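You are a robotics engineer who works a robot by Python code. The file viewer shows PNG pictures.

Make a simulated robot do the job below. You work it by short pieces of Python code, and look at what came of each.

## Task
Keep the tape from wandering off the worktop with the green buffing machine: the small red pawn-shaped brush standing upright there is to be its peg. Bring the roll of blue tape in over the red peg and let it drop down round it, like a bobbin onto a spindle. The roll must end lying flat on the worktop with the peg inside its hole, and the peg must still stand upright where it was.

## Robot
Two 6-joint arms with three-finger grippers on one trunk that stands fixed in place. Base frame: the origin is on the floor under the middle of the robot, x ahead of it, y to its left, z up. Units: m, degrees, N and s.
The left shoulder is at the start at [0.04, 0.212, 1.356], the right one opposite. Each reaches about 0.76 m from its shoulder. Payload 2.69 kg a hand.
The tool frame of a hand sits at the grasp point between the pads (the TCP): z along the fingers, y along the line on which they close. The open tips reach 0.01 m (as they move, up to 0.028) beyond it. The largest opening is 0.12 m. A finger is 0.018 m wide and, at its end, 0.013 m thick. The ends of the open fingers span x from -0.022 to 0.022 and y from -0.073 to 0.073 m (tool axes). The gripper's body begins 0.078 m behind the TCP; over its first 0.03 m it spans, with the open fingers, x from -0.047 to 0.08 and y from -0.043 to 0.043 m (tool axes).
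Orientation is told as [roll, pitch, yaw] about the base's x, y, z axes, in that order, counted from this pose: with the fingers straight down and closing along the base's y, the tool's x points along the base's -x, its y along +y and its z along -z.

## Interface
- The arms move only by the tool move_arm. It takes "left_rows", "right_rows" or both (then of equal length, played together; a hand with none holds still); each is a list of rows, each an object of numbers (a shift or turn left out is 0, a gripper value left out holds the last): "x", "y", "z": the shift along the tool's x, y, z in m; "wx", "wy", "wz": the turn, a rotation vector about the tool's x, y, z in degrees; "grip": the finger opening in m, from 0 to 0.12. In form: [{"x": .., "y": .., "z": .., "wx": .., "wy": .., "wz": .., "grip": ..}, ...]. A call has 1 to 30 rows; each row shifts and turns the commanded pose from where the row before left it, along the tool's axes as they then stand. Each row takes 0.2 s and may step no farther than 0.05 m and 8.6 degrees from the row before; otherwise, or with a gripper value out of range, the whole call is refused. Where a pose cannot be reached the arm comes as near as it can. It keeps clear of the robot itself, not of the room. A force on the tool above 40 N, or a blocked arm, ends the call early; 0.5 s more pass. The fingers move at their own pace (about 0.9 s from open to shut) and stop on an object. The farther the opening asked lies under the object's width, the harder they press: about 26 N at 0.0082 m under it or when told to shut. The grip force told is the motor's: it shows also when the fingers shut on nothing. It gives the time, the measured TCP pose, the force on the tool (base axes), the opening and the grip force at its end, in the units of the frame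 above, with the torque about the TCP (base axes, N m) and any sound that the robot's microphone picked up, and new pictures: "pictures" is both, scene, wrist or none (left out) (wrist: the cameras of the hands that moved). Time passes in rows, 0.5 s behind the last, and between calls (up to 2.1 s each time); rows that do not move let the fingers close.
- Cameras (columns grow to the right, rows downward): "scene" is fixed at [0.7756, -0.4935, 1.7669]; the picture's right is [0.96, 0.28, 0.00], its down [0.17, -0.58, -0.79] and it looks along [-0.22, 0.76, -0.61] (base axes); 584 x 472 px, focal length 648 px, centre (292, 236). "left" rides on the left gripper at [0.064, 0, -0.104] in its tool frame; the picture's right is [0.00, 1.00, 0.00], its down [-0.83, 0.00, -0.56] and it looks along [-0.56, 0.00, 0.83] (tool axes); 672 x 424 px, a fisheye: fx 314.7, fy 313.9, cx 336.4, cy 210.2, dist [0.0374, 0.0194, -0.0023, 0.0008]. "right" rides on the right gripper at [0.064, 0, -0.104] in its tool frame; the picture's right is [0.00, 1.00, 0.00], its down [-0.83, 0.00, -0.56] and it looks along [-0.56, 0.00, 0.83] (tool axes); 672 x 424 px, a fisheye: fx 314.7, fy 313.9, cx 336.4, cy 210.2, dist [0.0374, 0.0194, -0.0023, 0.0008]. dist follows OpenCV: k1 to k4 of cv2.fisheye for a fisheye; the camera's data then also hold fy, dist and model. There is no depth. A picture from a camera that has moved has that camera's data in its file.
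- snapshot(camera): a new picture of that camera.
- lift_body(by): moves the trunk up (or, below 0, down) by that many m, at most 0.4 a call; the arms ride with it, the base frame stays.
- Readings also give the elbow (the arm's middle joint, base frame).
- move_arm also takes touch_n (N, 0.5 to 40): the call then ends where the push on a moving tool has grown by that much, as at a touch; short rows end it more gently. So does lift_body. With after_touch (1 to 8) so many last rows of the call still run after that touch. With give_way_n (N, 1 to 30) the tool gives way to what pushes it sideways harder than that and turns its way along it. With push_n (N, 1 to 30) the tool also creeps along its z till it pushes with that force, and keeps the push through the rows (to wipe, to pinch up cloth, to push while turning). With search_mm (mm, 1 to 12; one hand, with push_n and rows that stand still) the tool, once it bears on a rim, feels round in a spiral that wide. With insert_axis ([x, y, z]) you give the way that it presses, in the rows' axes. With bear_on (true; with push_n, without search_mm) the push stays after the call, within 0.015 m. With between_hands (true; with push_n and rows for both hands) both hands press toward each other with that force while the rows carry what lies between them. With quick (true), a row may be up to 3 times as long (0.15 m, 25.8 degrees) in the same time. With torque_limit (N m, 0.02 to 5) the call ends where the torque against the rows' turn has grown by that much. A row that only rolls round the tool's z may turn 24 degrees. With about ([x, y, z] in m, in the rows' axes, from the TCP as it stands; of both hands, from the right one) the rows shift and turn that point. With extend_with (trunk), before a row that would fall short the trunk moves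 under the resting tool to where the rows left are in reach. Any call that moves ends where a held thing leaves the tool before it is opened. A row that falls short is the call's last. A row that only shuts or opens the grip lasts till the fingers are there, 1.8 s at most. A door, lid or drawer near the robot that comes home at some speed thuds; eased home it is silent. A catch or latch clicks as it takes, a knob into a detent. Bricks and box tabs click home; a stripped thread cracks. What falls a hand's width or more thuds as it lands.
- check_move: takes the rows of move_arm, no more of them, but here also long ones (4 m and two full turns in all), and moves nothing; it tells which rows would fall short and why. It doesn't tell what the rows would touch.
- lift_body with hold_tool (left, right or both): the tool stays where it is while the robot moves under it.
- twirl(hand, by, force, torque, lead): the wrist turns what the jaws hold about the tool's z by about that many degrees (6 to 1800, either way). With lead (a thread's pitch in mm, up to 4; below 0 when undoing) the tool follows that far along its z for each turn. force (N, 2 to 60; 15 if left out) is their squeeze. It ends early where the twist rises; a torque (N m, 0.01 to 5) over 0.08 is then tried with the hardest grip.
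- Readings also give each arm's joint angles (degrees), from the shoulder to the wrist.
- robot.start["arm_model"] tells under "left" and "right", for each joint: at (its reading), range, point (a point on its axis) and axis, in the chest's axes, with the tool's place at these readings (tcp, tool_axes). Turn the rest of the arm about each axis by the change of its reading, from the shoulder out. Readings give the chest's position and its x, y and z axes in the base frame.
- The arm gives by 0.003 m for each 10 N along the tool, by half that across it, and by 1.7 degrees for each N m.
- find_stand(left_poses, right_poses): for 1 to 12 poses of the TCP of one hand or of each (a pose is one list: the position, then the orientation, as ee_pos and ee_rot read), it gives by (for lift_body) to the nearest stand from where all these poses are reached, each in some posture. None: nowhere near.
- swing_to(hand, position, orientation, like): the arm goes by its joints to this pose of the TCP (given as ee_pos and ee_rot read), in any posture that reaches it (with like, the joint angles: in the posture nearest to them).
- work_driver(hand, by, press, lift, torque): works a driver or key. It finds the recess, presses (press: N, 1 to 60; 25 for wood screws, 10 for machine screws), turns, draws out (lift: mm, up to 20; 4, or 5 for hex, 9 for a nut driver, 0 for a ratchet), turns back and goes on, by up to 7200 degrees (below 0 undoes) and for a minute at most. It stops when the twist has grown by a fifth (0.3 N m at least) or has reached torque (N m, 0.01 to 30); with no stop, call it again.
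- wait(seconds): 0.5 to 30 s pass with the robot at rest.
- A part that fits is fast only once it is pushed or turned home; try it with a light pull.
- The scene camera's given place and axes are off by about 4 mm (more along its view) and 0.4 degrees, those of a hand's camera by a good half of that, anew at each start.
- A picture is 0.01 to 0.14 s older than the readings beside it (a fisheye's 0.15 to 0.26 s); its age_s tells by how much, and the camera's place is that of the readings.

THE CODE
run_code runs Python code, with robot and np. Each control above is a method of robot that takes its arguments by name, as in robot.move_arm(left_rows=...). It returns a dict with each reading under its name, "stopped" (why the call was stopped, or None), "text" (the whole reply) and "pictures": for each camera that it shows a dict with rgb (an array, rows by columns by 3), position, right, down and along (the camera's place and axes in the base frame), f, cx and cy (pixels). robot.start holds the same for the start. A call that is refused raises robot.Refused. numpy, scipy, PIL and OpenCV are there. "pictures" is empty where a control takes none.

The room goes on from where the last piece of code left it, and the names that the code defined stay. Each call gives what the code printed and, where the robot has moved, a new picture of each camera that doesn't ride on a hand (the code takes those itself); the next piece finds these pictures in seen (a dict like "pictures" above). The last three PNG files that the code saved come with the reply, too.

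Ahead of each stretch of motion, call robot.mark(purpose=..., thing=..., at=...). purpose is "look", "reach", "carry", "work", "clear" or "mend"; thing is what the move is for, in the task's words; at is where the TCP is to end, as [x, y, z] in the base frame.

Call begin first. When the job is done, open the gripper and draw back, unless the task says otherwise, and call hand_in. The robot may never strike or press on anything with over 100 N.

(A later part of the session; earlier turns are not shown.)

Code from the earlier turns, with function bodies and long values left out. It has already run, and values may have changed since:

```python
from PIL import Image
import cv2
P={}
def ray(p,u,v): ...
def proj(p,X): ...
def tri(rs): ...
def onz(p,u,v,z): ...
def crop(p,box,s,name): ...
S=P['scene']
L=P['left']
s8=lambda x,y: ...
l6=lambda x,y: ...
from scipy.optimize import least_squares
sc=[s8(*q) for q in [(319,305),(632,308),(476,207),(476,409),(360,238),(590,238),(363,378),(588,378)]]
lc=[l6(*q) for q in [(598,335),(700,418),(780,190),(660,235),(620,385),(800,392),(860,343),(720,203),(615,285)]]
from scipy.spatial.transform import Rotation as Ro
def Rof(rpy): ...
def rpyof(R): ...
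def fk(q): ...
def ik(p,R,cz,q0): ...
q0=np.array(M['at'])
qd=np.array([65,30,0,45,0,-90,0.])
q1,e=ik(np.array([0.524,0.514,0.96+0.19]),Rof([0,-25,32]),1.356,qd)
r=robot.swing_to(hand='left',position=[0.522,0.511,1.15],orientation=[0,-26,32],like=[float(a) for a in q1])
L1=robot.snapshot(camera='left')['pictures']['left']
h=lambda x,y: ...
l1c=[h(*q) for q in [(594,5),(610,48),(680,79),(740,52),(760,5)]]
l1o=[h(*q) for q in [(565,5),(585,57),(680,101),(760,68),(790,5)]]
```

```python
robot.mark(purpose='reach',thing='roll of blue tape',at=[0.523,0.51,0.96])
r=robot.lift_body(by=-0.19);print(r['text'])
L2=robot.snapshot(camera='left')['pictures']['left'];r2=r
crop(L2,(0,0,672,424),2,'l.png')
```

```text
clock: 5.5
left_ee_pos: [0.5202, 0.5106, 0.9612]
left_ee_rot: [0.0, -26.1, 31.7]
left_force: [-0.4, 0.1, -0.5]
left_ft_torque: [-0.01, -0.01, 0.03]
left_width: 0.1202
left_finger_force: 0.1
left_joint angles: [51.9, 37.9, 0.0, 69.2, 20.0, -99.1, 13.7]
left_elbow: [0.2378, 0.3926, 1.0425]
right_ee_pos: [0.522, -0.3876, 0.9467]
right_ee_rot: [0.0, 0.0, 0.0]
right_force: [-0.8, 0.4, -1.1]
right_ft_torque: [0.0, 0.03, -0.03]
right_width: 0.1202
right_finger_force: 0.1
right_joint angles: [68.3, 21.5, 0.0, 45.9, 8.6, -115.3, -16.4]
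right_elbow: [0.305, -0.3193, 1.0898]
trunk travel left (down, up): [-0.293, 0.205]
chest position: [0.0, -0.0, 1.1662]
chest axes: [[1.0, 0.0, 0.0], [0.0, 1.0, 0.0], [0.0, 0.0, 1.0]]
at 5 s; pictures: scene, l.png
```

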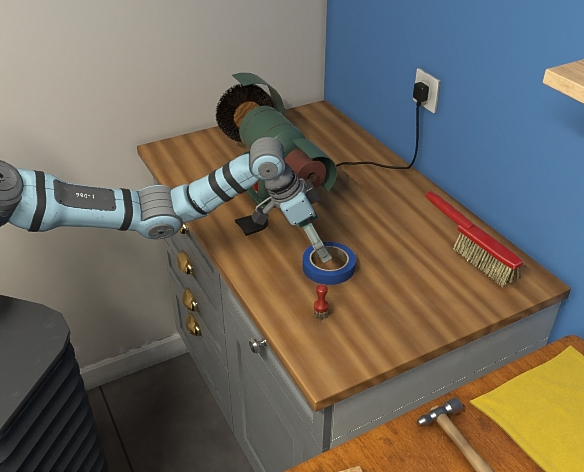

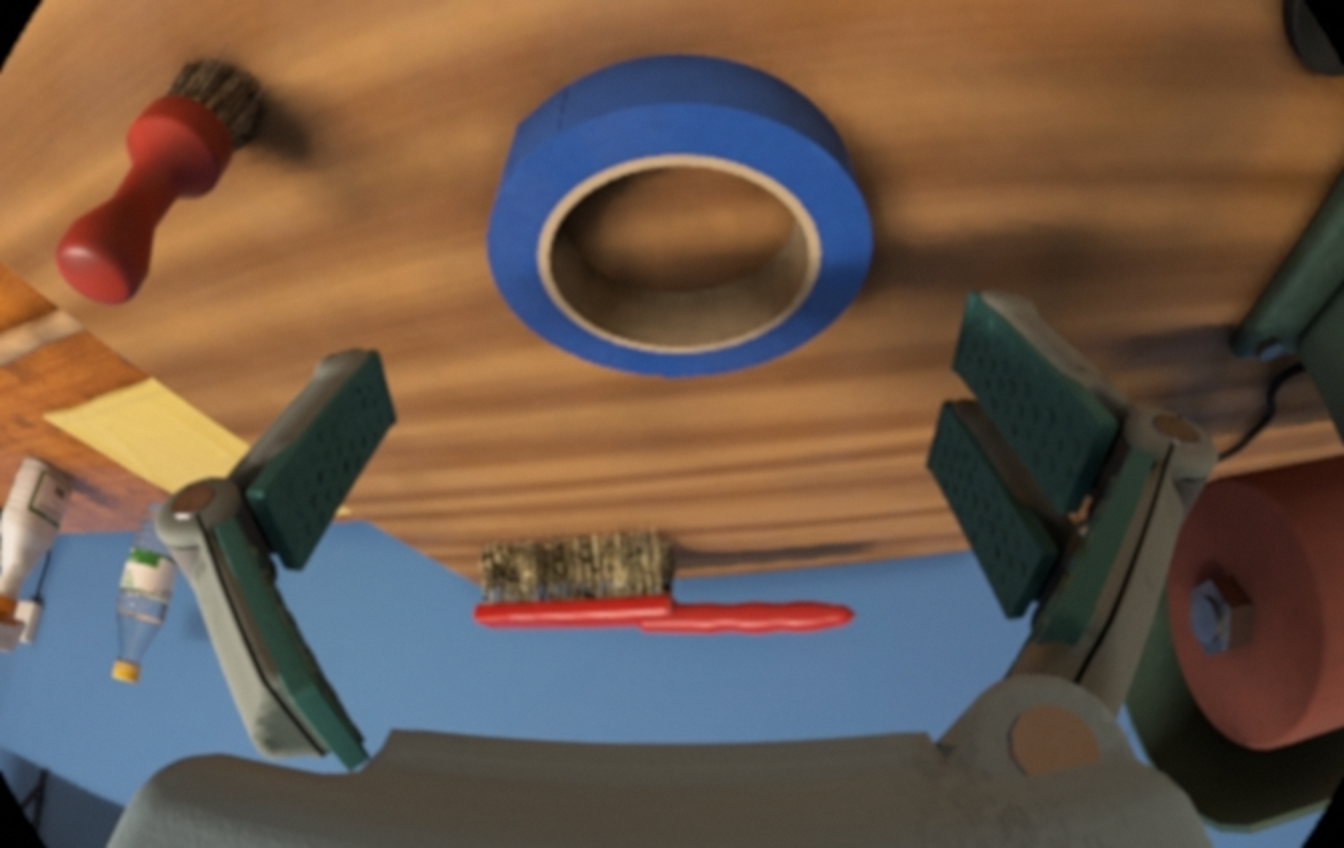

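```python
from scipy.ndimage import map_coordinates
def blue_contours(p,box,s=6):
    im=p['rgb'][box[1]:box[3],box[0]:box[2]].astype(np.float32)
    im=cv2.resize(im,None,fx=s,fy=s,interpolation=cv2.INTER_CUBIC)
    m=((im[...,2]-im[...,0]>5)&(im[...,2]-im[...,1]>12)).astype(np.uint8)
    cs,_=cv2.findContours(m,cv2.RETR_LIST,cv2.CHAIN_APPROX_NONE)
    pts=np.vstack([c[:,0] for c in cs if len(c)>200]).astype(float)
    ok=(pts[:,0]>3)&(pts[:,1]>3)&(pts[:,0]<m.shape[1]-4)&(pts[:,1]<m.shape[0]-4)
    return ((pts[ok]+.5)/s-.5+box[:2])[::8]
def rays(p,pts): return np.array([ray(p,*q)[1] for q in pts])
def ring_res(a,o,D):
    cx,cy,zt,ro,ri,hh=a
    t=(zt-o[2])/D[:,2];A=o[:2]+D[:,:2]*t[:,None]-[cx,cy]
    t2=(zt-hh-o[2])/D[:,2];B=o[:2]+D[:,:2]*t2[:,None]-[cx,cy]
    u=np.clip(-(A*(B-A)).sum(1)/((B-A)**2).sum(1),0,1)
    e1=np.linalg.norm(A+(B-A)*u[:,None],axis=1)-ro
    e2=np.linalg.norm(A,axis=1)-ri
    return np.where(abs(e1)<abs(e2),e1,e2)/t*315
V=[(L,(420,225,500,300)),(L1,(270,0,410,60)),(L2,(230,15,450,200))]
data=[(p['position'],rays(p,blue_contours(p,b))) for p,b in V]
for sel in [(0,1,2),(1,2),(0,2)]:
    f=least_squares(lambda a:np.concatenate([ring_res(a,*data[i]) for i in sel]),[.549,.53,.893,.057,.042,.025],loss='soft_l1',f_scale=.5)
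    print(sel,f.x.round(4),np.median(abs(f.fun)))
    if len(sel)==3: ring=f.x
print('head',tri([ray(L2,*h(103,258)),ray(L,*l6(216,508))]))
print('body',tri([ray(L2,*h(180,147)),ray(L,*l6(203,383))]))
print('base',tri([ray(L2,*h(222,100)),ray(L,*l6(198,315))]))
# finger pad corners in the tool frame
Rt=Rof(r2['left_ee_rot']);pt=np.array(r2['left_ee_pos'])
for uv,x in [((377,351),.009),((396,418),-.009),((968,295),.022),((952,367),.004),((944,403),-.004),((927,464),-.022),((247,491),.009),((303,566),-.009),((1118,428),.022),((1068,512),.004),((1008,615),-.022)]:
    o,d=ray(L2,*h(*uv));o=Rt.T@(o-pt);d=Rt.T@d
    y=.06*np.sign(d[1])
    print(uv,(o+d*(x-o[0])/d[0]).round(4),(o+d*(y-o[1])/d[1]).round(4))
print(o, Rt.T@L2['right'],Rt.T@L2['along'])
print('ring top in tool',Rt.T@(ring[:3]-pt))
```

```text
(0, 1, 2) [0.5497 0.5309 0.8905 0.0578 0.0427 0.0251] 0.3673357015845404
(1, 2) [0.5498 0.5309 0.8905 0.0578 0.0427 0.0253] 0.2947107797257548
(0, 2) [0.5487 0.5303 0.8917 0.0573 0.0423 0.0249] 0.3820373283202759
head (array([0.56954193, 0.38088037, 0.93405203]), [np.float64(9.844756599699474e-05), np.float64(9.844756599710598e-05)])
body (array([0.56916414, 0.38123668, 0.89185522]), [np.float64(0.00023082028453546029), np.float64(0.0002308202845356246)])
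base (array([0.56984694, 0.38210742, 0.86639364]), [np.float64(0.00015074514649691598), np.float64(0.00015074514649697867)])
(377, 351) [ 0.009  -0.0617  0.0082] [ 0.0105 -0.06    0.0051]
(396, 418) [-0.009  -0.0625  0.01  ] [-0.0061 -0.06    0.0056]
(968, 295) [0.022  0.0575 0.0058] [0.0201 0.06   0.0105]
(952, 367) [0.004  0.0594 0.0093] [0.0034 0.06   0.0103]
(944, 403) [-0.004   0.0588  0.0076] [-0.0055  0.06    0.0099]
(927, 464) [-0.022   0.0595  0.0093] [-0.0227  0.06    0.0102]
(247, 491) [ 0.009  -0.0659 -0.0379] [ 0.0139 -0.06   -0.0436]
(303, 566) [-0.009  -0.0635 -0.0363] [-0.005  -0.06   -0.0398]
(1118, 428) [ 0.022   0.0619 -0.0404] [ 0.0233  0.06   -0.0423]
(1068, 512) [ 0.004   0.0622 -0.0374] [ 0.0062  0.06   -0.0398]
(1008, 615) [-0.022   0.0611 -0.0365] [-0.0204  0.06   -0.0378]
[ 0.06434358  0.00037529 -0.10189805] [-3.51173656e-03  9.99882901e-01 -7.29431423e-04] [-0.55432166 -0.00125714  0.83223258]
ring top in tool [-0.00104976  0.00173623  0.07920558]
at 5 s; pictures: none, as the robot has not moved
```

```python
def ease(n):
    s=np.linspace(0,1,n+1);return (1-np.cos(np.pi*s))/2
def lin(v,n): return [dict(x=float(v[0]*w),y=float(v[1]*w),z=float(v[2]*w)) for w in np.diff(ease(n))]
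rows=lin([-0.0037,0.0032,0.057],5)
print(robot.check_move(left_rows=rows+[dict(z=0.026)])['text'])
robot.mark(purpose='reach',thing='roll of blue tape',at=[0.552,0.533,0.891])
r=robot.move_arm(left_rows=rows);print(r['text'])
L3=robot.snapshot(camera='left')['pictures']['left'];r3=r
crop(L3,(0,0,672,424),2,'l.png')
```

```text
every row is in reach
clock: 6.9
left_ee_pos: [0.5446, 0.5275, 0.9081]
left_ee_rot: [0.0, -25.9, 31.8]
left_force: [0.1, 0.1, 0.1]
left_ft_torque: [0.06, 0.05, -0.04]
left_width: 0.1202
left_finger_force: 0.1
left_joint angles: [54.1, 35.2, 0.0, 52.7, 17.0, -85.2, 9.2]
left_elbow: [0.2505, 0.3831, 1.0466]
right_ee_pos: [0.5202, -0.3876, 0.9457]
right_ee_rot: [0.0, 0.0, 0.0]
right_force: [0.2, -0.4, -0.7]
right_ft_torque: [0.03, 0.01, 0.0]
right_width: 0.1202
right_finger_force: 0.1
right_joint angles: [68.2, 21.5, 0.0, 45.9, 8.7, -115.2, -16.3]
right_elbow: [0.305, -0.3193, 1.0898]
left joints allow a turn about the tool's z of: [180.0, -160.0]
trunk travel left (down, up): [-0.293, 0.205]
chest position: [0.0003, 0.0001, 1.1662]
chest axes: [[1.0, 0.0, -0.0002], [0.0, 1.0, -0.0001], [0.0002, 0.0001, 1.0]]
at 7 s; pictures: scene, l.png
```

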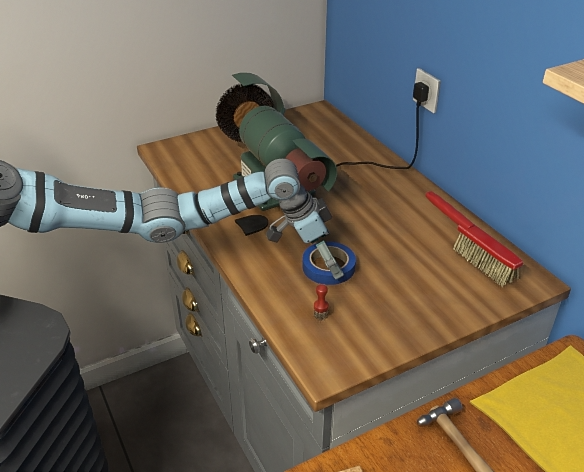

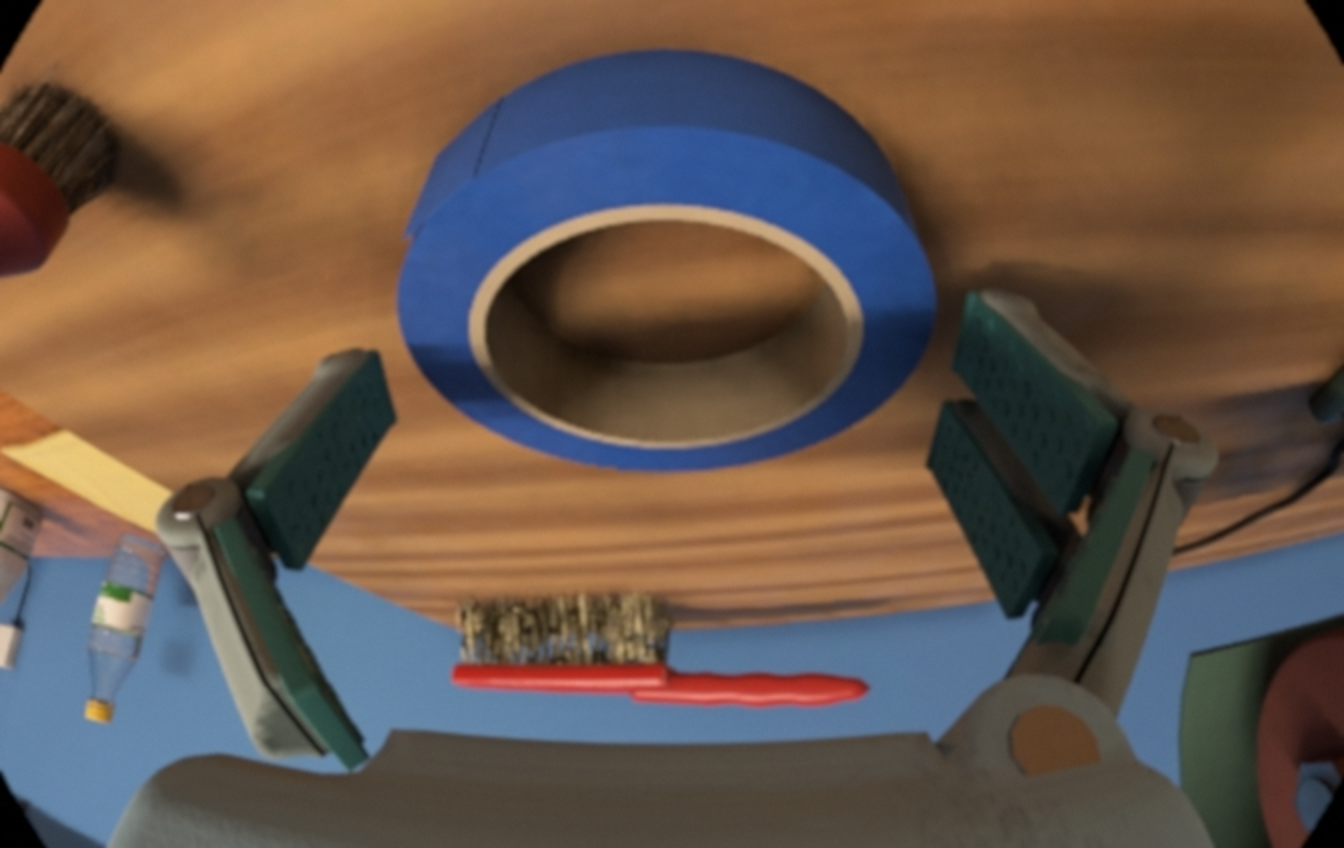

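```python
data.append((L3['position'],rays(L3,blue_contours(L3,(190,15,475,245)))))
for sel in [(0,1,2,3),(2,3),(1,3)]:
    f=least_squares(lambda a:np.concatenate([ring_res(a,*data[i]) for i in sel]),ring,loss='soft_l1',f_scale=.5)
    print(sel,f.x.round(4),np.median(abs(f.fun)))
Rt=Rof(r3['left_ee_rot']);pt=np.array(r3['left_ee_pos'])
for ro in [.057,.0578]:
    f=least_squares(lambda a:ring_res([a[0],a[1],a[2],ro,a[3],a[4]],*data[3]),[*ring[:3],.042,.025],loss='soft_l1',f_scale=.5)
    print(ro,f.x.round(4),'tool',(Rt.T@(f.x[:3]-pt)).round(4))
print(Rt.T@(L3['position']-pt))
```

```text
(0, 1, 2, 3) [0.5479 0.5287 0.8965 0.0558 0.0412 0.0244] 1.26829325247572
(2, 3) [0.5405 0.5243 0.9028 0.0514 0.038  0.0223] 0.9821946340991721
(1, 3) [0.5489 0.5292 0.896  0.0561 0.0415 0.0251] 0.37823876403007156
0.057 [0.5504 0.53   0.8947 0.0422 0.0256] tool [ 0.0002 -0.0009  0.0148]
0.0578 [0.5517 0.5308 0.8936 0.0428 0.0259] tool [-0.0006 -0.0009  0.0165]
[ 0.06362413  0.0013686  -0.10515292]
at 7 s; pictures: none, as the robot has not moved
```

```python
robot.mark(purpose='reach',thing='roll of blue tape',at=[0.553,0.532,0.891])
r=robot.move_arm(left_rows=lin([-0.002,-0.0004,0.021],4),touch_n=3,pictures='wrist');print(r['text'])
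L4=r['pictures']['left'];r4=r
crop(L4,(0,0,672,424),2,'l.png')
if r['stopped'] is None:
    r=robot.move_arm(left_rows=[dict(grip=0.104)]);print(r['text'])
    L5=robot.snapshot(camera='left')['pictures']['left'];r5=r
    crop(L5,(0,0,672,424),2,'l2.png')
crop(robot.snapshot(camera='scene')['pictures']['scene'],(260,200,400,340),6,'s.png')
```

```text
clock: 8.3
left_ee_pos: [0.5553, 0.5344, 0.8922]
left_ee_rot: [-0.1, -25.9, 31.7]
left_force: [-0.4, -0.2, 0.3]
left_ft_torque: [0.0, -0.02, -0.03]
left_width: 0.1202
left_finger_force: 0.1
left_joint angles: [57.2, 33.9, 0.0, 43.2, 15.1, -78.5, 6.8]
left_elbow: [0.2581, 0.3771, 1.0565]
right_ee_pos: [0.5203, -0.3876, 0.9454]
right_ee_rot: [0.0, 0.0, 0.0]
right_force: [0.4, -1.2, 0.1]
right_ft_torque: [0.02, -0.01, 0.04]
right_width: 0.1202
right_finger_force: 0.0
right_joint angles: [68.2, 21.5, 0.0, 45.9, 8.7, -115.2, -16.3]
right_elbow: [0.305, -0.3193, 1.0898]
left joints allow a turn about the tool's z of: [180.0, -160.0]
trunk travel left (down, up): [-0.293, 0.205]
chest position: [0.0004, 0.0001, 1.1662]
chest axes: [[1.0, 0.0, -0.0003], [0.0, 1.0, -0.0001], [0.0003, 0.0001, 1.0]]
clock: 9.0
left_ee_pos: [0.5534, 0.5362, 0.8925]
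left_ee_rot: [0.2, -26.1, 31.7]
left_force: [-0.6, 1.0, 2.9]
left_mean force: [-0.7, 0.17, 1.65]
left_ft_torque: [-0.06, -0.02, 0.0]
left_width: 0.1094
left_finger_force: 15.8
left_joint angles: [57.3, 33.8, 0.0, 43.2, 14.7, -78.7, 6.8]
left_elbow: [0.2621, 0.3783, 1.0579]
right_ee_pos: [0.52, -0.3876, 0.9456]
right_ee_rot: [0.0, 0.0, 0.0]
right_force: [-0.6, -0.3, -0.1]
right_mean force: [-0.17, -0.06, -0.01]
right_ft_torque: [0.0, 0.02, 0.03]
right_width: 0.1202
right_finger_force: 0.0
right_joint angles: [68.2, 21.5, 0.0, 45.9, 8.7, -115.2, -16.3]
right_elbow: [0.305, -0.3193, 1.0898]
left joints allow a turn about the tool's z of: [180.0, -160.0]
trunk travel left (down, up): [-0.293, 0.205]
chest position: [-0.0001, -0.0001, 1.1663]
chest axes: [[1.0, 0.0001, 0.0001], [-0.0001, 1.0, 0.0001], [-0.0001, -0.0001, 1.0]]
at 9 s; pictures: scene, l.png, l2.png, s.png
```

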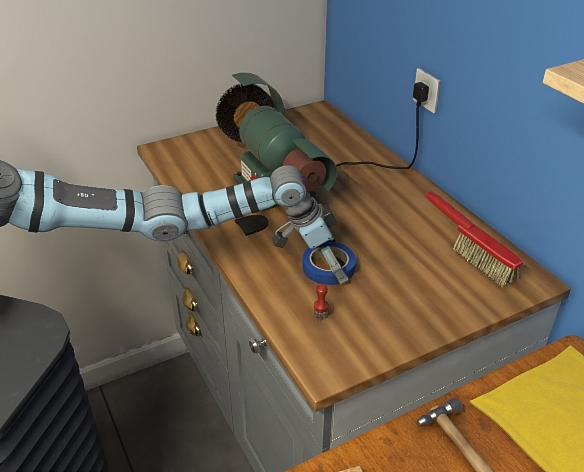

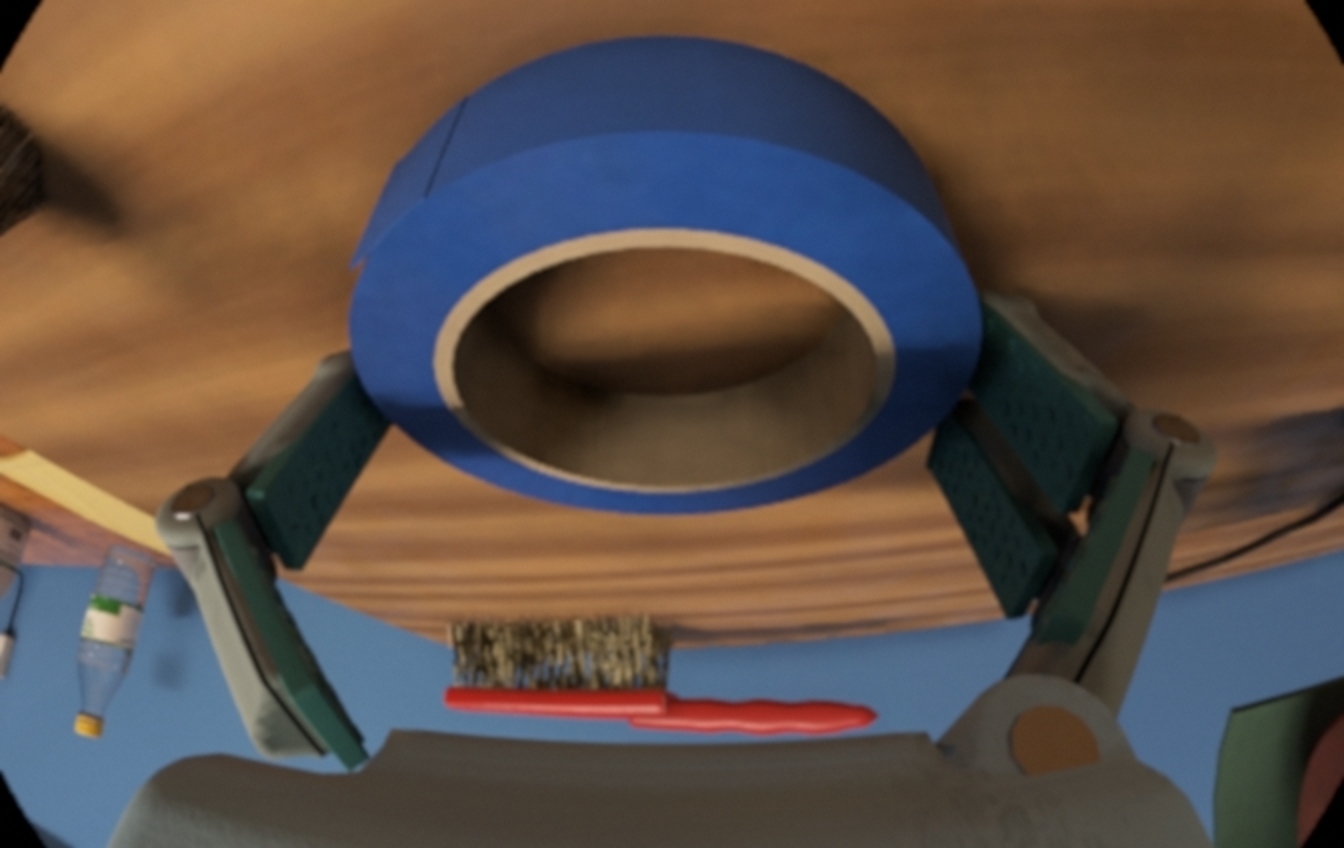

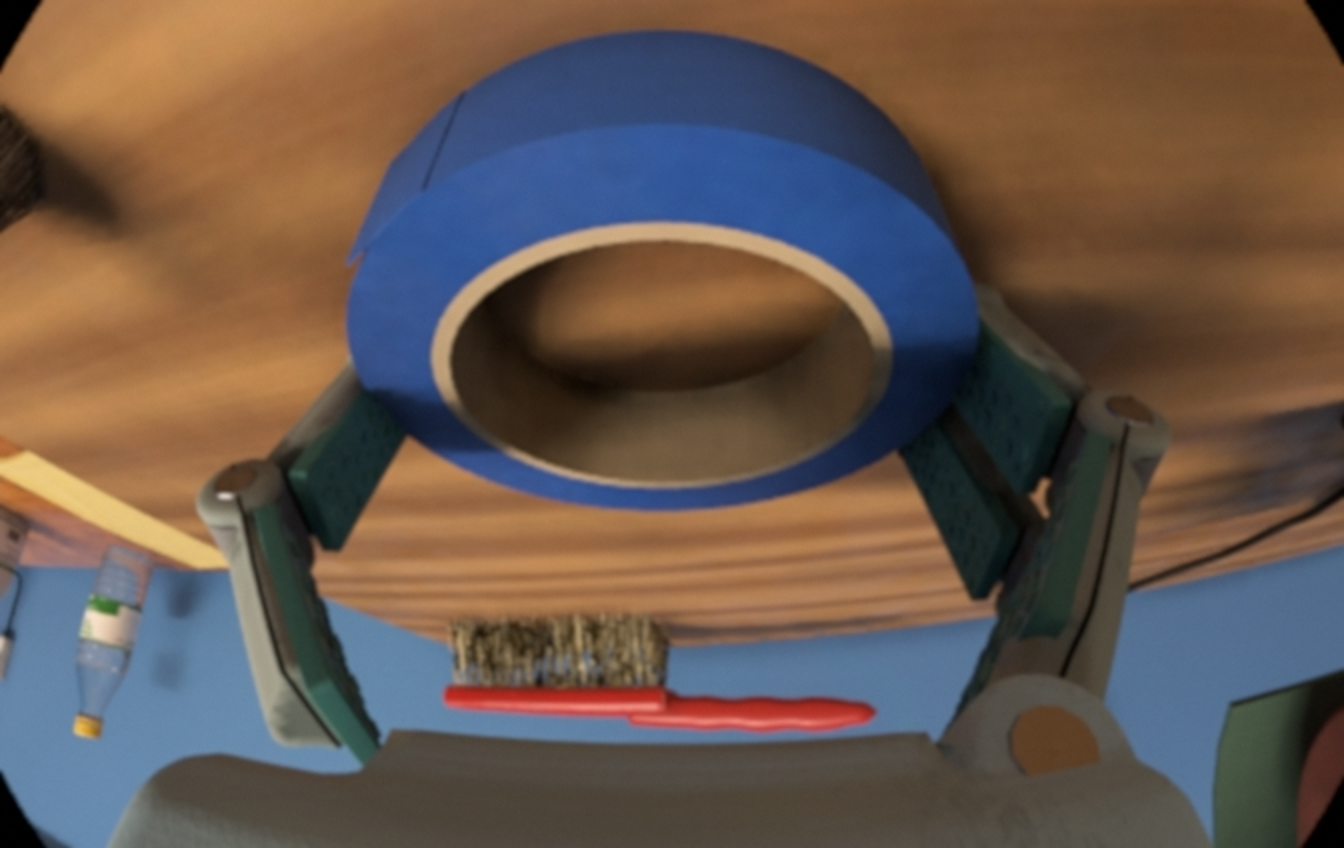

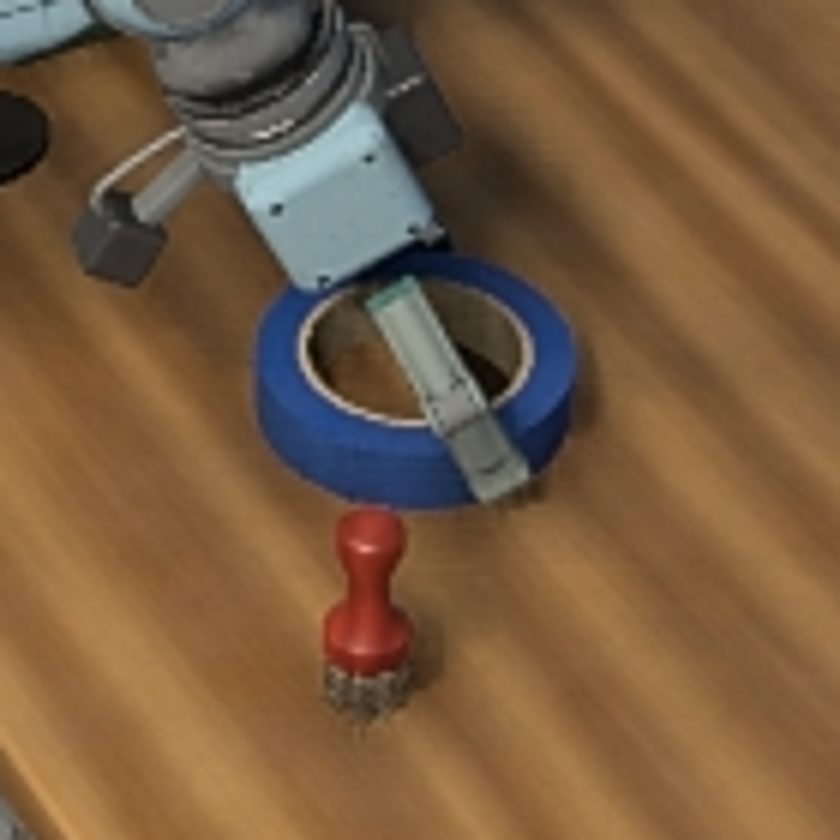

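```python
def fit_ring(p,box,x0,ro=.056):
    o,D=p['position'],rays(p,blue_contours(p,box))
    f=least_squares(lambda a:ring_res([a[0],a[1],a[2],ro,a[3],a[4]],o,D),[*x0,.042,.025],loss='soft_l1',f_scale=.5)
    return f.x,np.median(abs(f.fun))
Rt=Rof([0,-26,31.8]);pt=(np.array(r5['left_ee_pos'])+np.array(r4['left_ee_pos']))/2
g,e=fit_ring(L5,(165,8,500,265),[.55,.53,.895]);print(g.round(4),e,pt,Rt.T@(L5['position']-pt))
print('peg',tri([ray(L2,*h(180,147)),ray(L,*l6(203,383))])[0],onz(L2,*h(222,100),.871),onz(L3,*h(58,140),.873))
print('scene offset',onz(S,*s8(407,768),.881)[:2]-np.array([0.5552,0.5348]))
def rows_from(pts,R): return [dict(zip('xyz',map(float,R.T@d))) for d in np.diff(pts,axis=0)]
off=np.array([0.019,-0.148]);H=0.106
C=np.array([[0,0,0],[0,0,H*.9],[0,0,H*1.1],[*off*.4,H],[*off,H]])
from scipy.special import comb
t=np.linspace(0,1,400);B=sum(comb(4,i)*(t**i*(1-t)**(4-i))[:,None]*C[i] for i in range(5))
sl=np.r_[0,np.cumsum(np.linalg.norm(np.diff(B,axis=0),axis=1))]
path=np.stack([np.interp(ease(15)*sl[-1],sl,B[:,k]) for k in range(3)],1)
print(np.c_[path,np.linalg.norm(path[:,:2]-off,axis=1)].round(3))
rows=rows_from(path,Rt)
print(robot.check_move(left_rows=rows+rows_from(np.array([[0,0,0],[0,0,-H]]),Rt))['text'])
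print(ik(pt+path[-1],Rt,1.166,qd))
```

```text
[0.5478 0.5291 0.8967 0.0414 0.0253] 0.6488562741424877 [0.55435 0.5353  0.89235] [ 0.0652966   0.00050938 -0.10522338]
peg [0.56916414 0.38123668 0.89185522] [0.56604014 0.38422106 0.871     ] [0.5698878  0.38268537 0.873     ]
scene offset [ 0.01989065 -0.14740231]
[[ 0.     0.     0.     0.149]
 [ 0.    -0.     0.003  0.149]
 [ 0.    -0.     0.01   0.149]
 [ 0.    -0.     0.022  0.149]
 [ 0.    -0.     0.039  0.149]
 [ 0.    -0.002  0.059  0.148]
 [ 0.001 -0.006  0.08   0.143]
 [ 0.003 -0.021  0.099  0.128]
 [ 0.006 -0.044  0.106  0.105]
 [ 0.009 -0.068  0.107  0.081]
 [ 0.012 -0.09   0.107  0.059]
 [ 0.014 -0.109  0.107  0.039]
 [ 0.016 -0.126  0.106  0.022]
 [ 0.018 -0.138  0.106  0.01 ]
 [ 0.019 -0.145  0.106  0.003]
 [ 0.019 -0.148  0.106  0.   ]]
every row is in reach
(array([  61.48154174,   18.03354149,    0.        ,   69.70748094,
          0.86566701, -107.45373471,   18.1641307 ]), np.float64(3.355551346970391e-14))
at 9 s; pictures: scene
```

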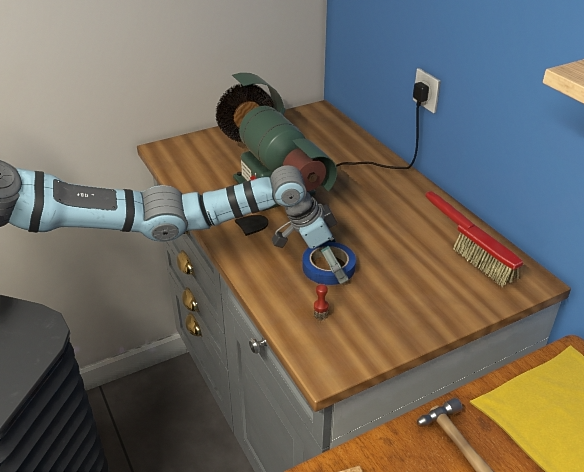

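```python
pgrasp=pt.copy()
robot.mark(purpose='carry',thing='roll of blue tape',at=[float(a) for a in (pt+path[-1]).round(3)])
r=robot.move_arm(left_rows=rows);print(r['text'])
L6=robot.snapshot(camera='left')['pictures']['left'];r6=r
crop(L6,(0,0,672,424),2,'l.png')
S6=robot.snapshot(camera='scene')['pictures']['scene']
crop(S6,(260,200,400,340),6,'s.png')
```

```text
clock: 12.4
left_ee_pos: [0.5735, 0.3869, 0.997]
left_ee_rot: [-0.1, -26.2, 32.0]
left_force: [0.5, 0.9, -1.0]
left_ft_torque: [-0.01, 0.0, 0.01]
left_width: 0.1094
left_finger_force: 15.6
left_joint angles: [61.3, 17.9, 0.0, 70.3, 0.8, -107.7, 18.4]
left_elbow: [0.2997, 0.3038, 1.056]
right_ee_pos: [0.5203, -0.3875, 0.9453]
right_ee_rot: [0.0, 0.0, 0.0]
right_force: [0.5, -0.4, -0.7]
right_ft_torque: [-0.02, -0.02, 0.0]
right_width: 0.1202
right_finger_force: 0.0
right_joint angles: [68.2, 21.5, 0.0, 45.9, 8.7, -115.2, -16.3]
right_elbow: [0.305, -0.3193, 1.0898]
left joints allow a turn about the tool's z of: [190.0, -150.0]
trunk travel left (down, up): [-0.293, 0.205]
chest position: [0.0004, 0.0001, 1.1662]
chest axes: [[1.0, 0.0, -0.0004], [0.0, 1.0, -0.0001], [0.0004, 0.0001, 1.0]]
at 12 s; pictures: scene, l.png, s.png
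```

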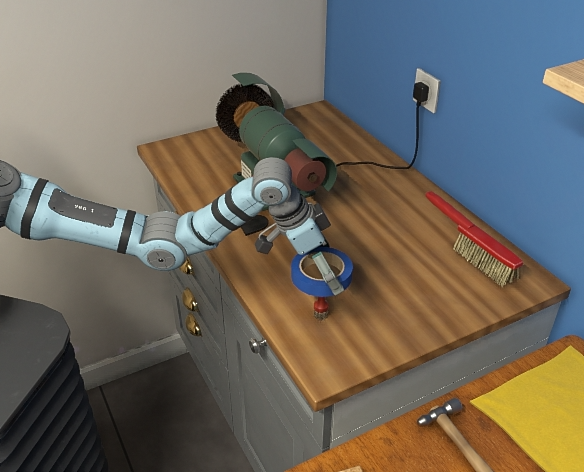

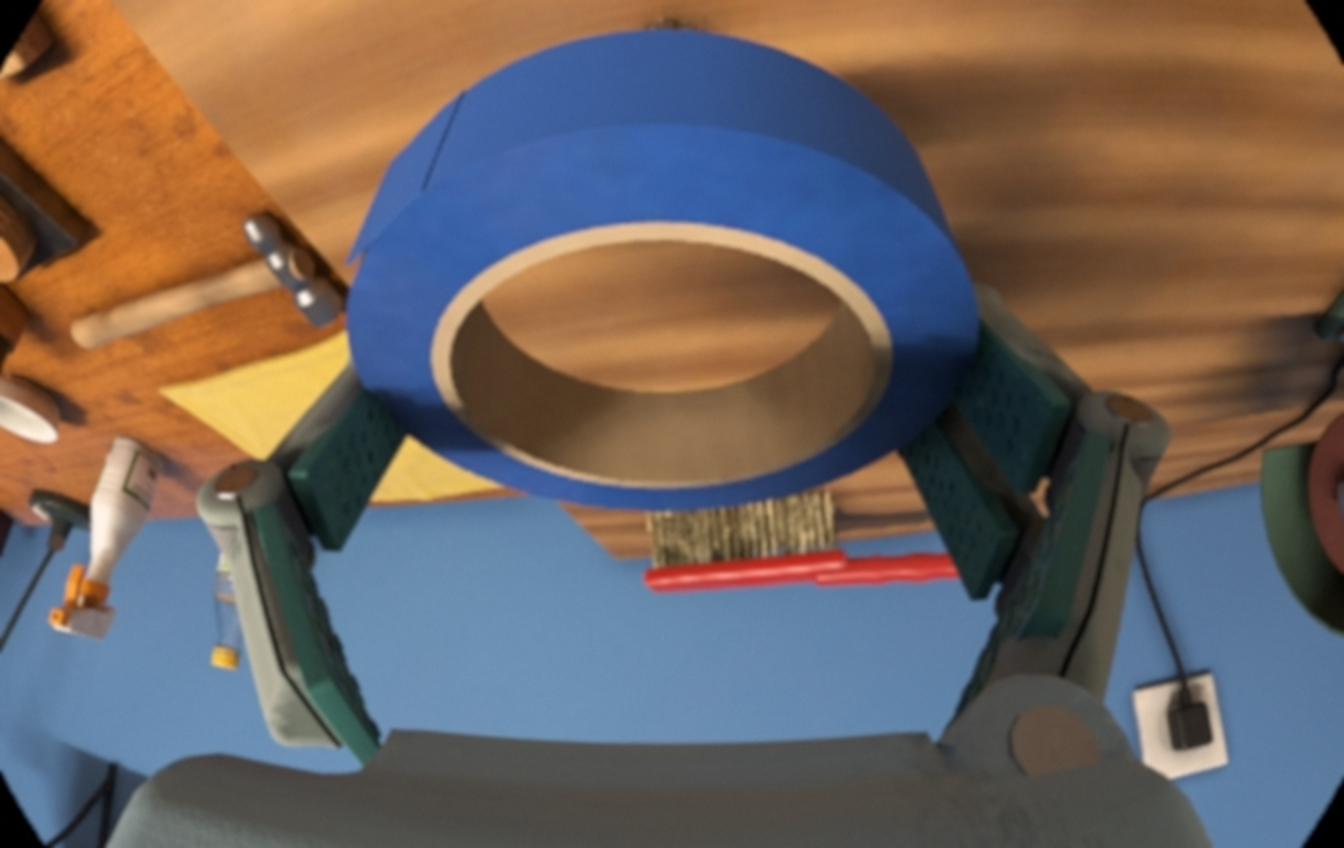

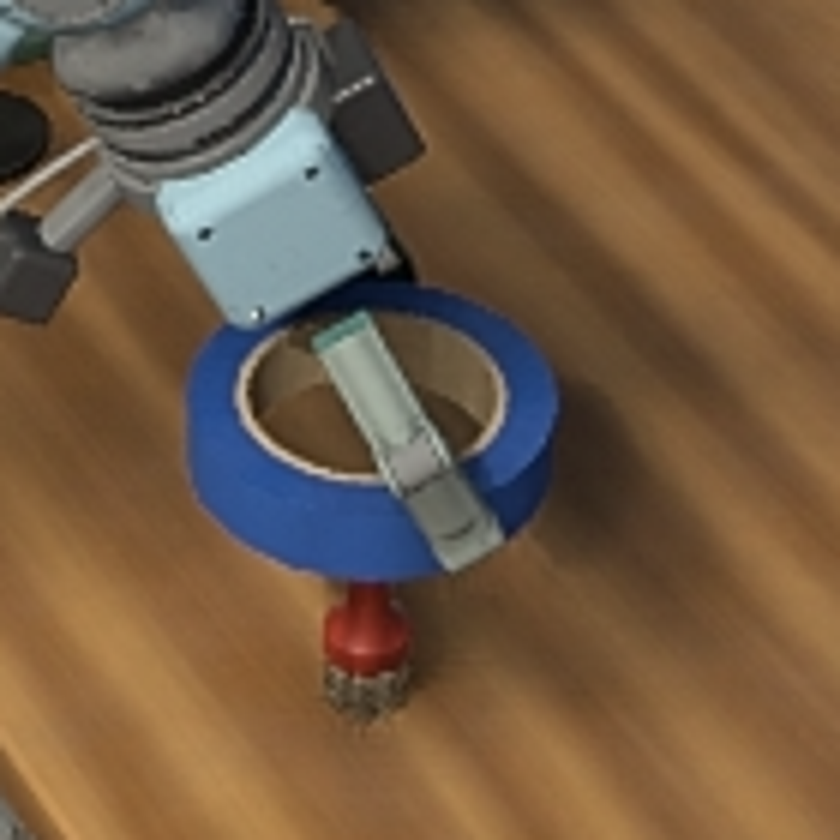

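```python
g,e=fit_ring(L6,(165,8,500,240),[.57,.38,1.0]);print(g.round(4),e)
foot=onz(L6,*h(670,20),.87)+0.014*np.array([.85,.53,0]);print('peg foot',foot.round(4))
d=foot[:2]-g[:2];print('offset',d)
if np.linalg.norm(d)<0.008:
    robot.mark(purpose='carry',thing='roll of blue tape',at=[0.574,0.387,0.892])
    dd=np.r_[d*0.5,-0.094]
    r=robot.move_arm(left_rows=lin(Rt.T@dd,10));print(r['stopped'],r['left_ee_pos'],r['left_force'])
    if r['stopped'] is None:
        r=robot.move_arm(left_rows=rows_from(np.array([[0,0,0],[0,0,-.004],[0,0,-.008],[0,0,-.0105],[0,0,-.012]]),Rt),touch_n=2.5);print(r['text'])
    L7=robot.snapshot(camera='left')['pictures']['left'];r7=r
    crop(L7,(0,0,672,424),2,'l.png')
    crop(robot.snapshot(camera='scene')['pictures']['scene'],(250,220,390,360),6,'s.png')
```

```text
[0.5675 0.3817 1.001  0.0413 0.025 ] 0.682400595447091
peg foot [0.5697 0.3844 0.87  ]
offset [0.00215076 0.00272174]
None [0.5745, 0.3882, 0.9029] [0.1, 0.1, -1.3]
clock: 16.5
left_ee_pos: [0.5747, 0.3871, 0.8927]
left_ee_rot: [0.0, -26.2, 32.0]
left_force: [-0.3, 0.6, -0.2]
left_ft_torque: [0.1, 0.1, 0.0]
left_width: 0.1094
left_finger_force: 15.3
left_joint angles: [49.5, 17.6, 0.0, 67.2, 2.3, -93.4, 21.5]
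left_elbow: [0.2705, 0.3012, 1.0055]
right_ee_pos: [0.5201, -0.3876, 0.9454]
right_ee_rot: [0.0, 0.0, 0.0]
right_force: [-0.6, 0.8, 0.0]
right_ft_torque: [-0.05, 0.02, 0.03]
right_width: 0.1202
right_finger_force: 0.1
right_joint angles: [68.2, 21.5, 0.0, 45.9, 8.7, -115.2, -16.3]
right_elbow: [0.305, -0.3193, 1.0898]
left joints allow a turn about the tool's z of: [190.0, -150.0]
trunk travel left (down, up): [-0.292, 0.205]
chest position: [0.0001, -0.0001, 1.1662]
chest axes: [[1.0, 0.0001, -0.0001], [-0.0001, 1.0, 0.0001], [0.0001, -0.0001, 1.0]]
stopped in row 4 (left hand): the force on the tool changed by as much as was asked; the commanded pose now lies on the row's line, as far along as the tool got
at 16 s; pictures: scene, l.png, s.png
```

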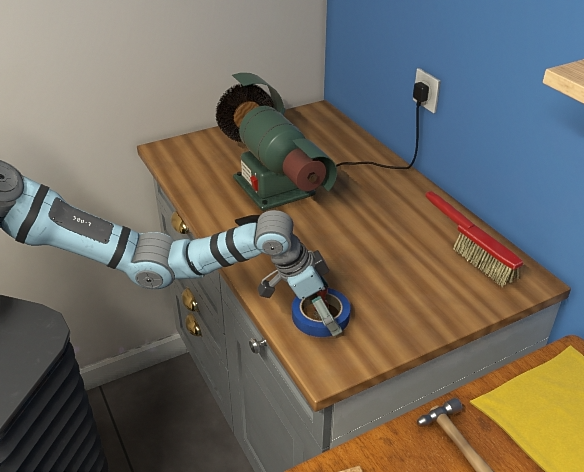

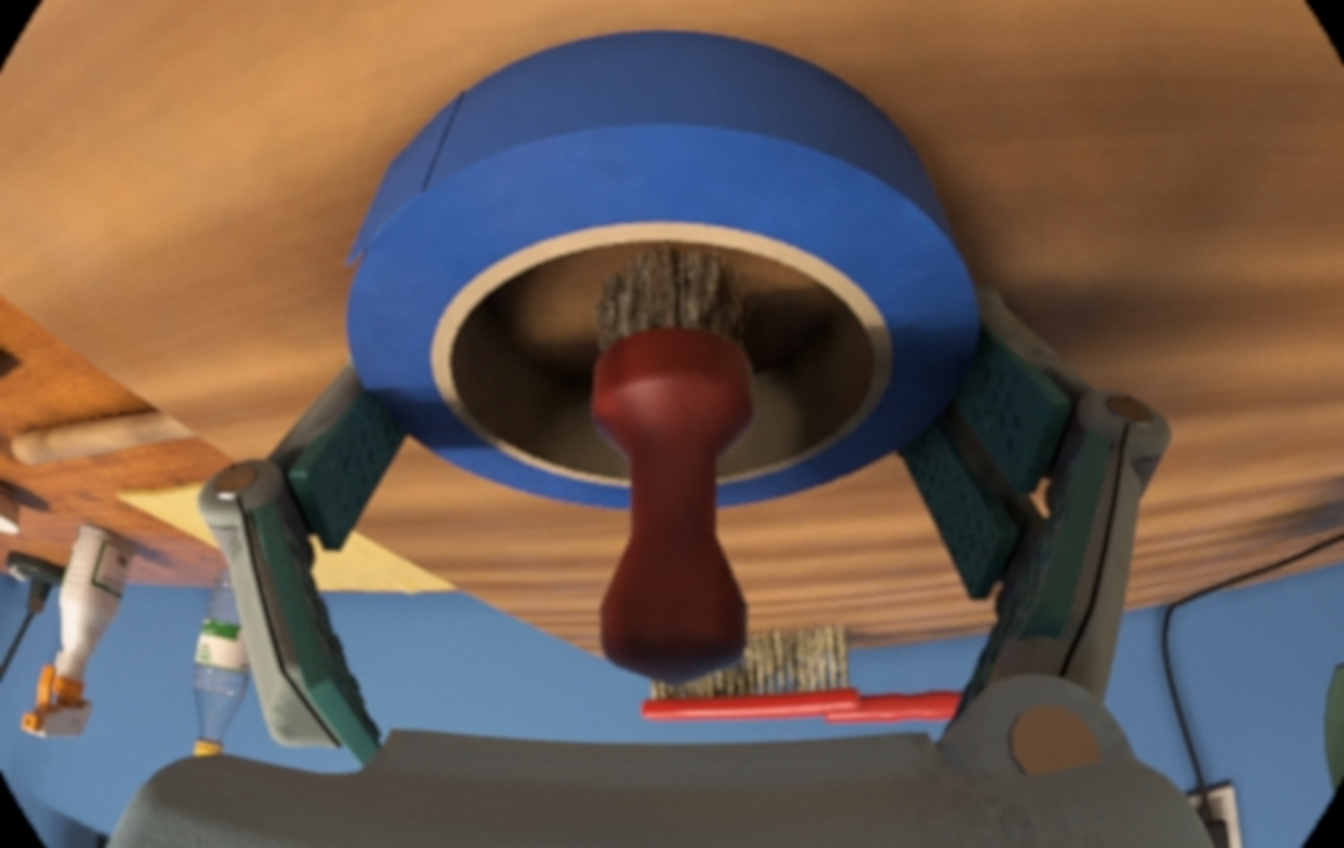

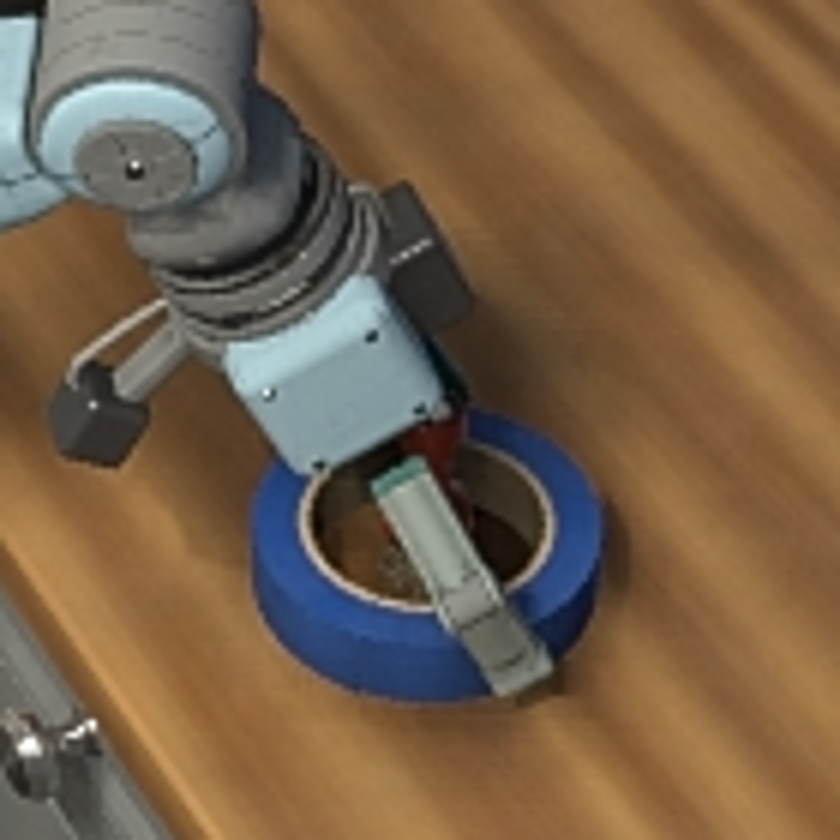

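```python
v=np.array([0.015,0,-0.15])
rows=[dict(grip=0.12)]+lin(v,9)
c=robot.check_move(left_rows=rows)['text'];print(c)
end=np.array(r7['left_ee_pos'])+Rt@v;print(end,ik(end,Rt,1.166,qd))
if c.startswith('every row'):
    robot.mark(purpose='clear',thing='roll of blue tape',at=[float(a) for a in end.round(3)])
    r=robot.move_arm(left_rows=rows);print(r['text'])
    L8=robot.snapshot(camera='left')['pictures']['left']
    crop(L8,(0,0,672,424),2,'l.png')
    S8=robot.snapshot(camera='scene')['pictures']['scene']
    Image.fromarray(np.hstack([S['rgb'][230:350,270:370],S8['rgb'][230:350,270:370]])).resize((1200,720),Image.BICUBIC).save('s.png')
```

```text
left hand would fall short: row 7, 8, 9, 10 (row 7: joint 5 at its end (1 is at the shoulder); short by 0.02 m and 0.0 degrees; the last pose is in reach with the trunk moved by 0.1 m; with extend_with the robot looks for a place from which the rows are in reach)
[0.50735656 0.3453453  1.02094354] (array([  48.80352469,   19.37031958,    0.        ,   97.17891065,
          6.37253286, -115.        ,   24.02468137]), np.float64(4.284420152035383))
at 16 s; pictures: scene
```

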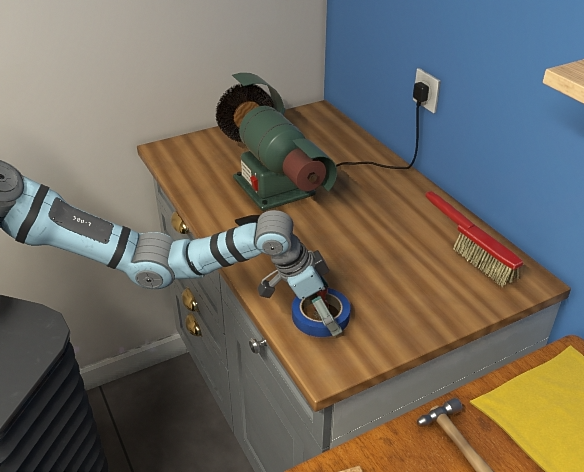

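```python
s=ease(9);D=np.array([-0.024,-0.015,0.15])
ps=s[:,None]*D;tl=26+12*np.clip((s-.25)/.75,0,1)
Rs=[Rof([0,-t,31.8]) for t in tl]
rows=[dict(grip=0.12)]
for i in range(9):
    d=Rs[i].T@(ps[i+1]-ps[i]);w=Ro.from_matrix(Rs[i].T@Rs[i+1]).as_rotvec(degrees=True)
    rows.append(dict(zip(['x','y','z','wx','wy','wz'],map(float,np.r_[d,w]))))
c=robot.check_move(left_rows=rows)['text'];print(c)
end=np.array(r7['left_ee_pos'])+D;print(end,ik(end,Rs[-1],1.166,qd))
if c.startswith('every row'):
    robot.mark(purpose='clear',thing='roll of blue tape',at=[float(a) for a in end.round(3)])
    r=robot.move_arm(left_rows=rows);print(r['text'])
    L8=robot.snapshot(camera='left')['pictures']['left']
    crop(L8,(0,0,672,424),2,'l.png')
    S8=robot.snapshot(camera='scene')['pictures']['scene']
    Image.fromarray(np.hstack([S['rgb'][230:350,270:370],S8['rgb'][230:350,270:370]])).resize((1200,720),Image.BICUBIC).save('s.png')
```

```text
every row is in reach
[0.5507 0.3721 1.0427] (array([  55.06854509,   16.69437707,    0.        ,   92.93077823,
         -3.62159562, -113.21408261,   18.56274698]), np.float64(1.3382272161155007e-12))
clock: 19.2
left_ee_pos: [0.5506, 0.3726, 1.0428]
left_ee_rot: [-0.3, -38.0, 32.3]
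left_force: [0.2, -0.3, -0.2]
left_ft_torque: [-0.03, 0.01, 0.02]
left_width: 0.1199
left_finger_force: 0.1
left_joint angles: [55.2, 16.8, 0.0, 93.0, -3.6, -113.4, 18.9]
left_elbow: [0.2863, 0.2985, 1.0265]
right_ee_pos: [0.5203, -0.3876, 0.9453]
right_ee_rot: [0.0, 0.0, 0.0]
right_force: [0.4, 0.2, -0.7]
right_ft_torque: [-0.02, 0.03, 0.02]
right_width: 0.1202
right_finger_force: 0.1
right_joint angles: [68.2, 21.5, 0.0, 45.9, 8.7, -115.2, -16.3]
right_elbow: [0.305, -0.3193, 1.0898]
left joints allow a turn about the tool's z of: [190.0, -150.0]
trunk travel left (down, up): [-0.292, 0.205]
chest position: [0.0004, -0.0, 1.1662]
chest axes: [[1.0, 0.0, -0.0003], [0.0, 1.0, 0.0], [0.0003, 0.0, 1.0]]
at 19 s; pictures: scene, l.png, s.png
```

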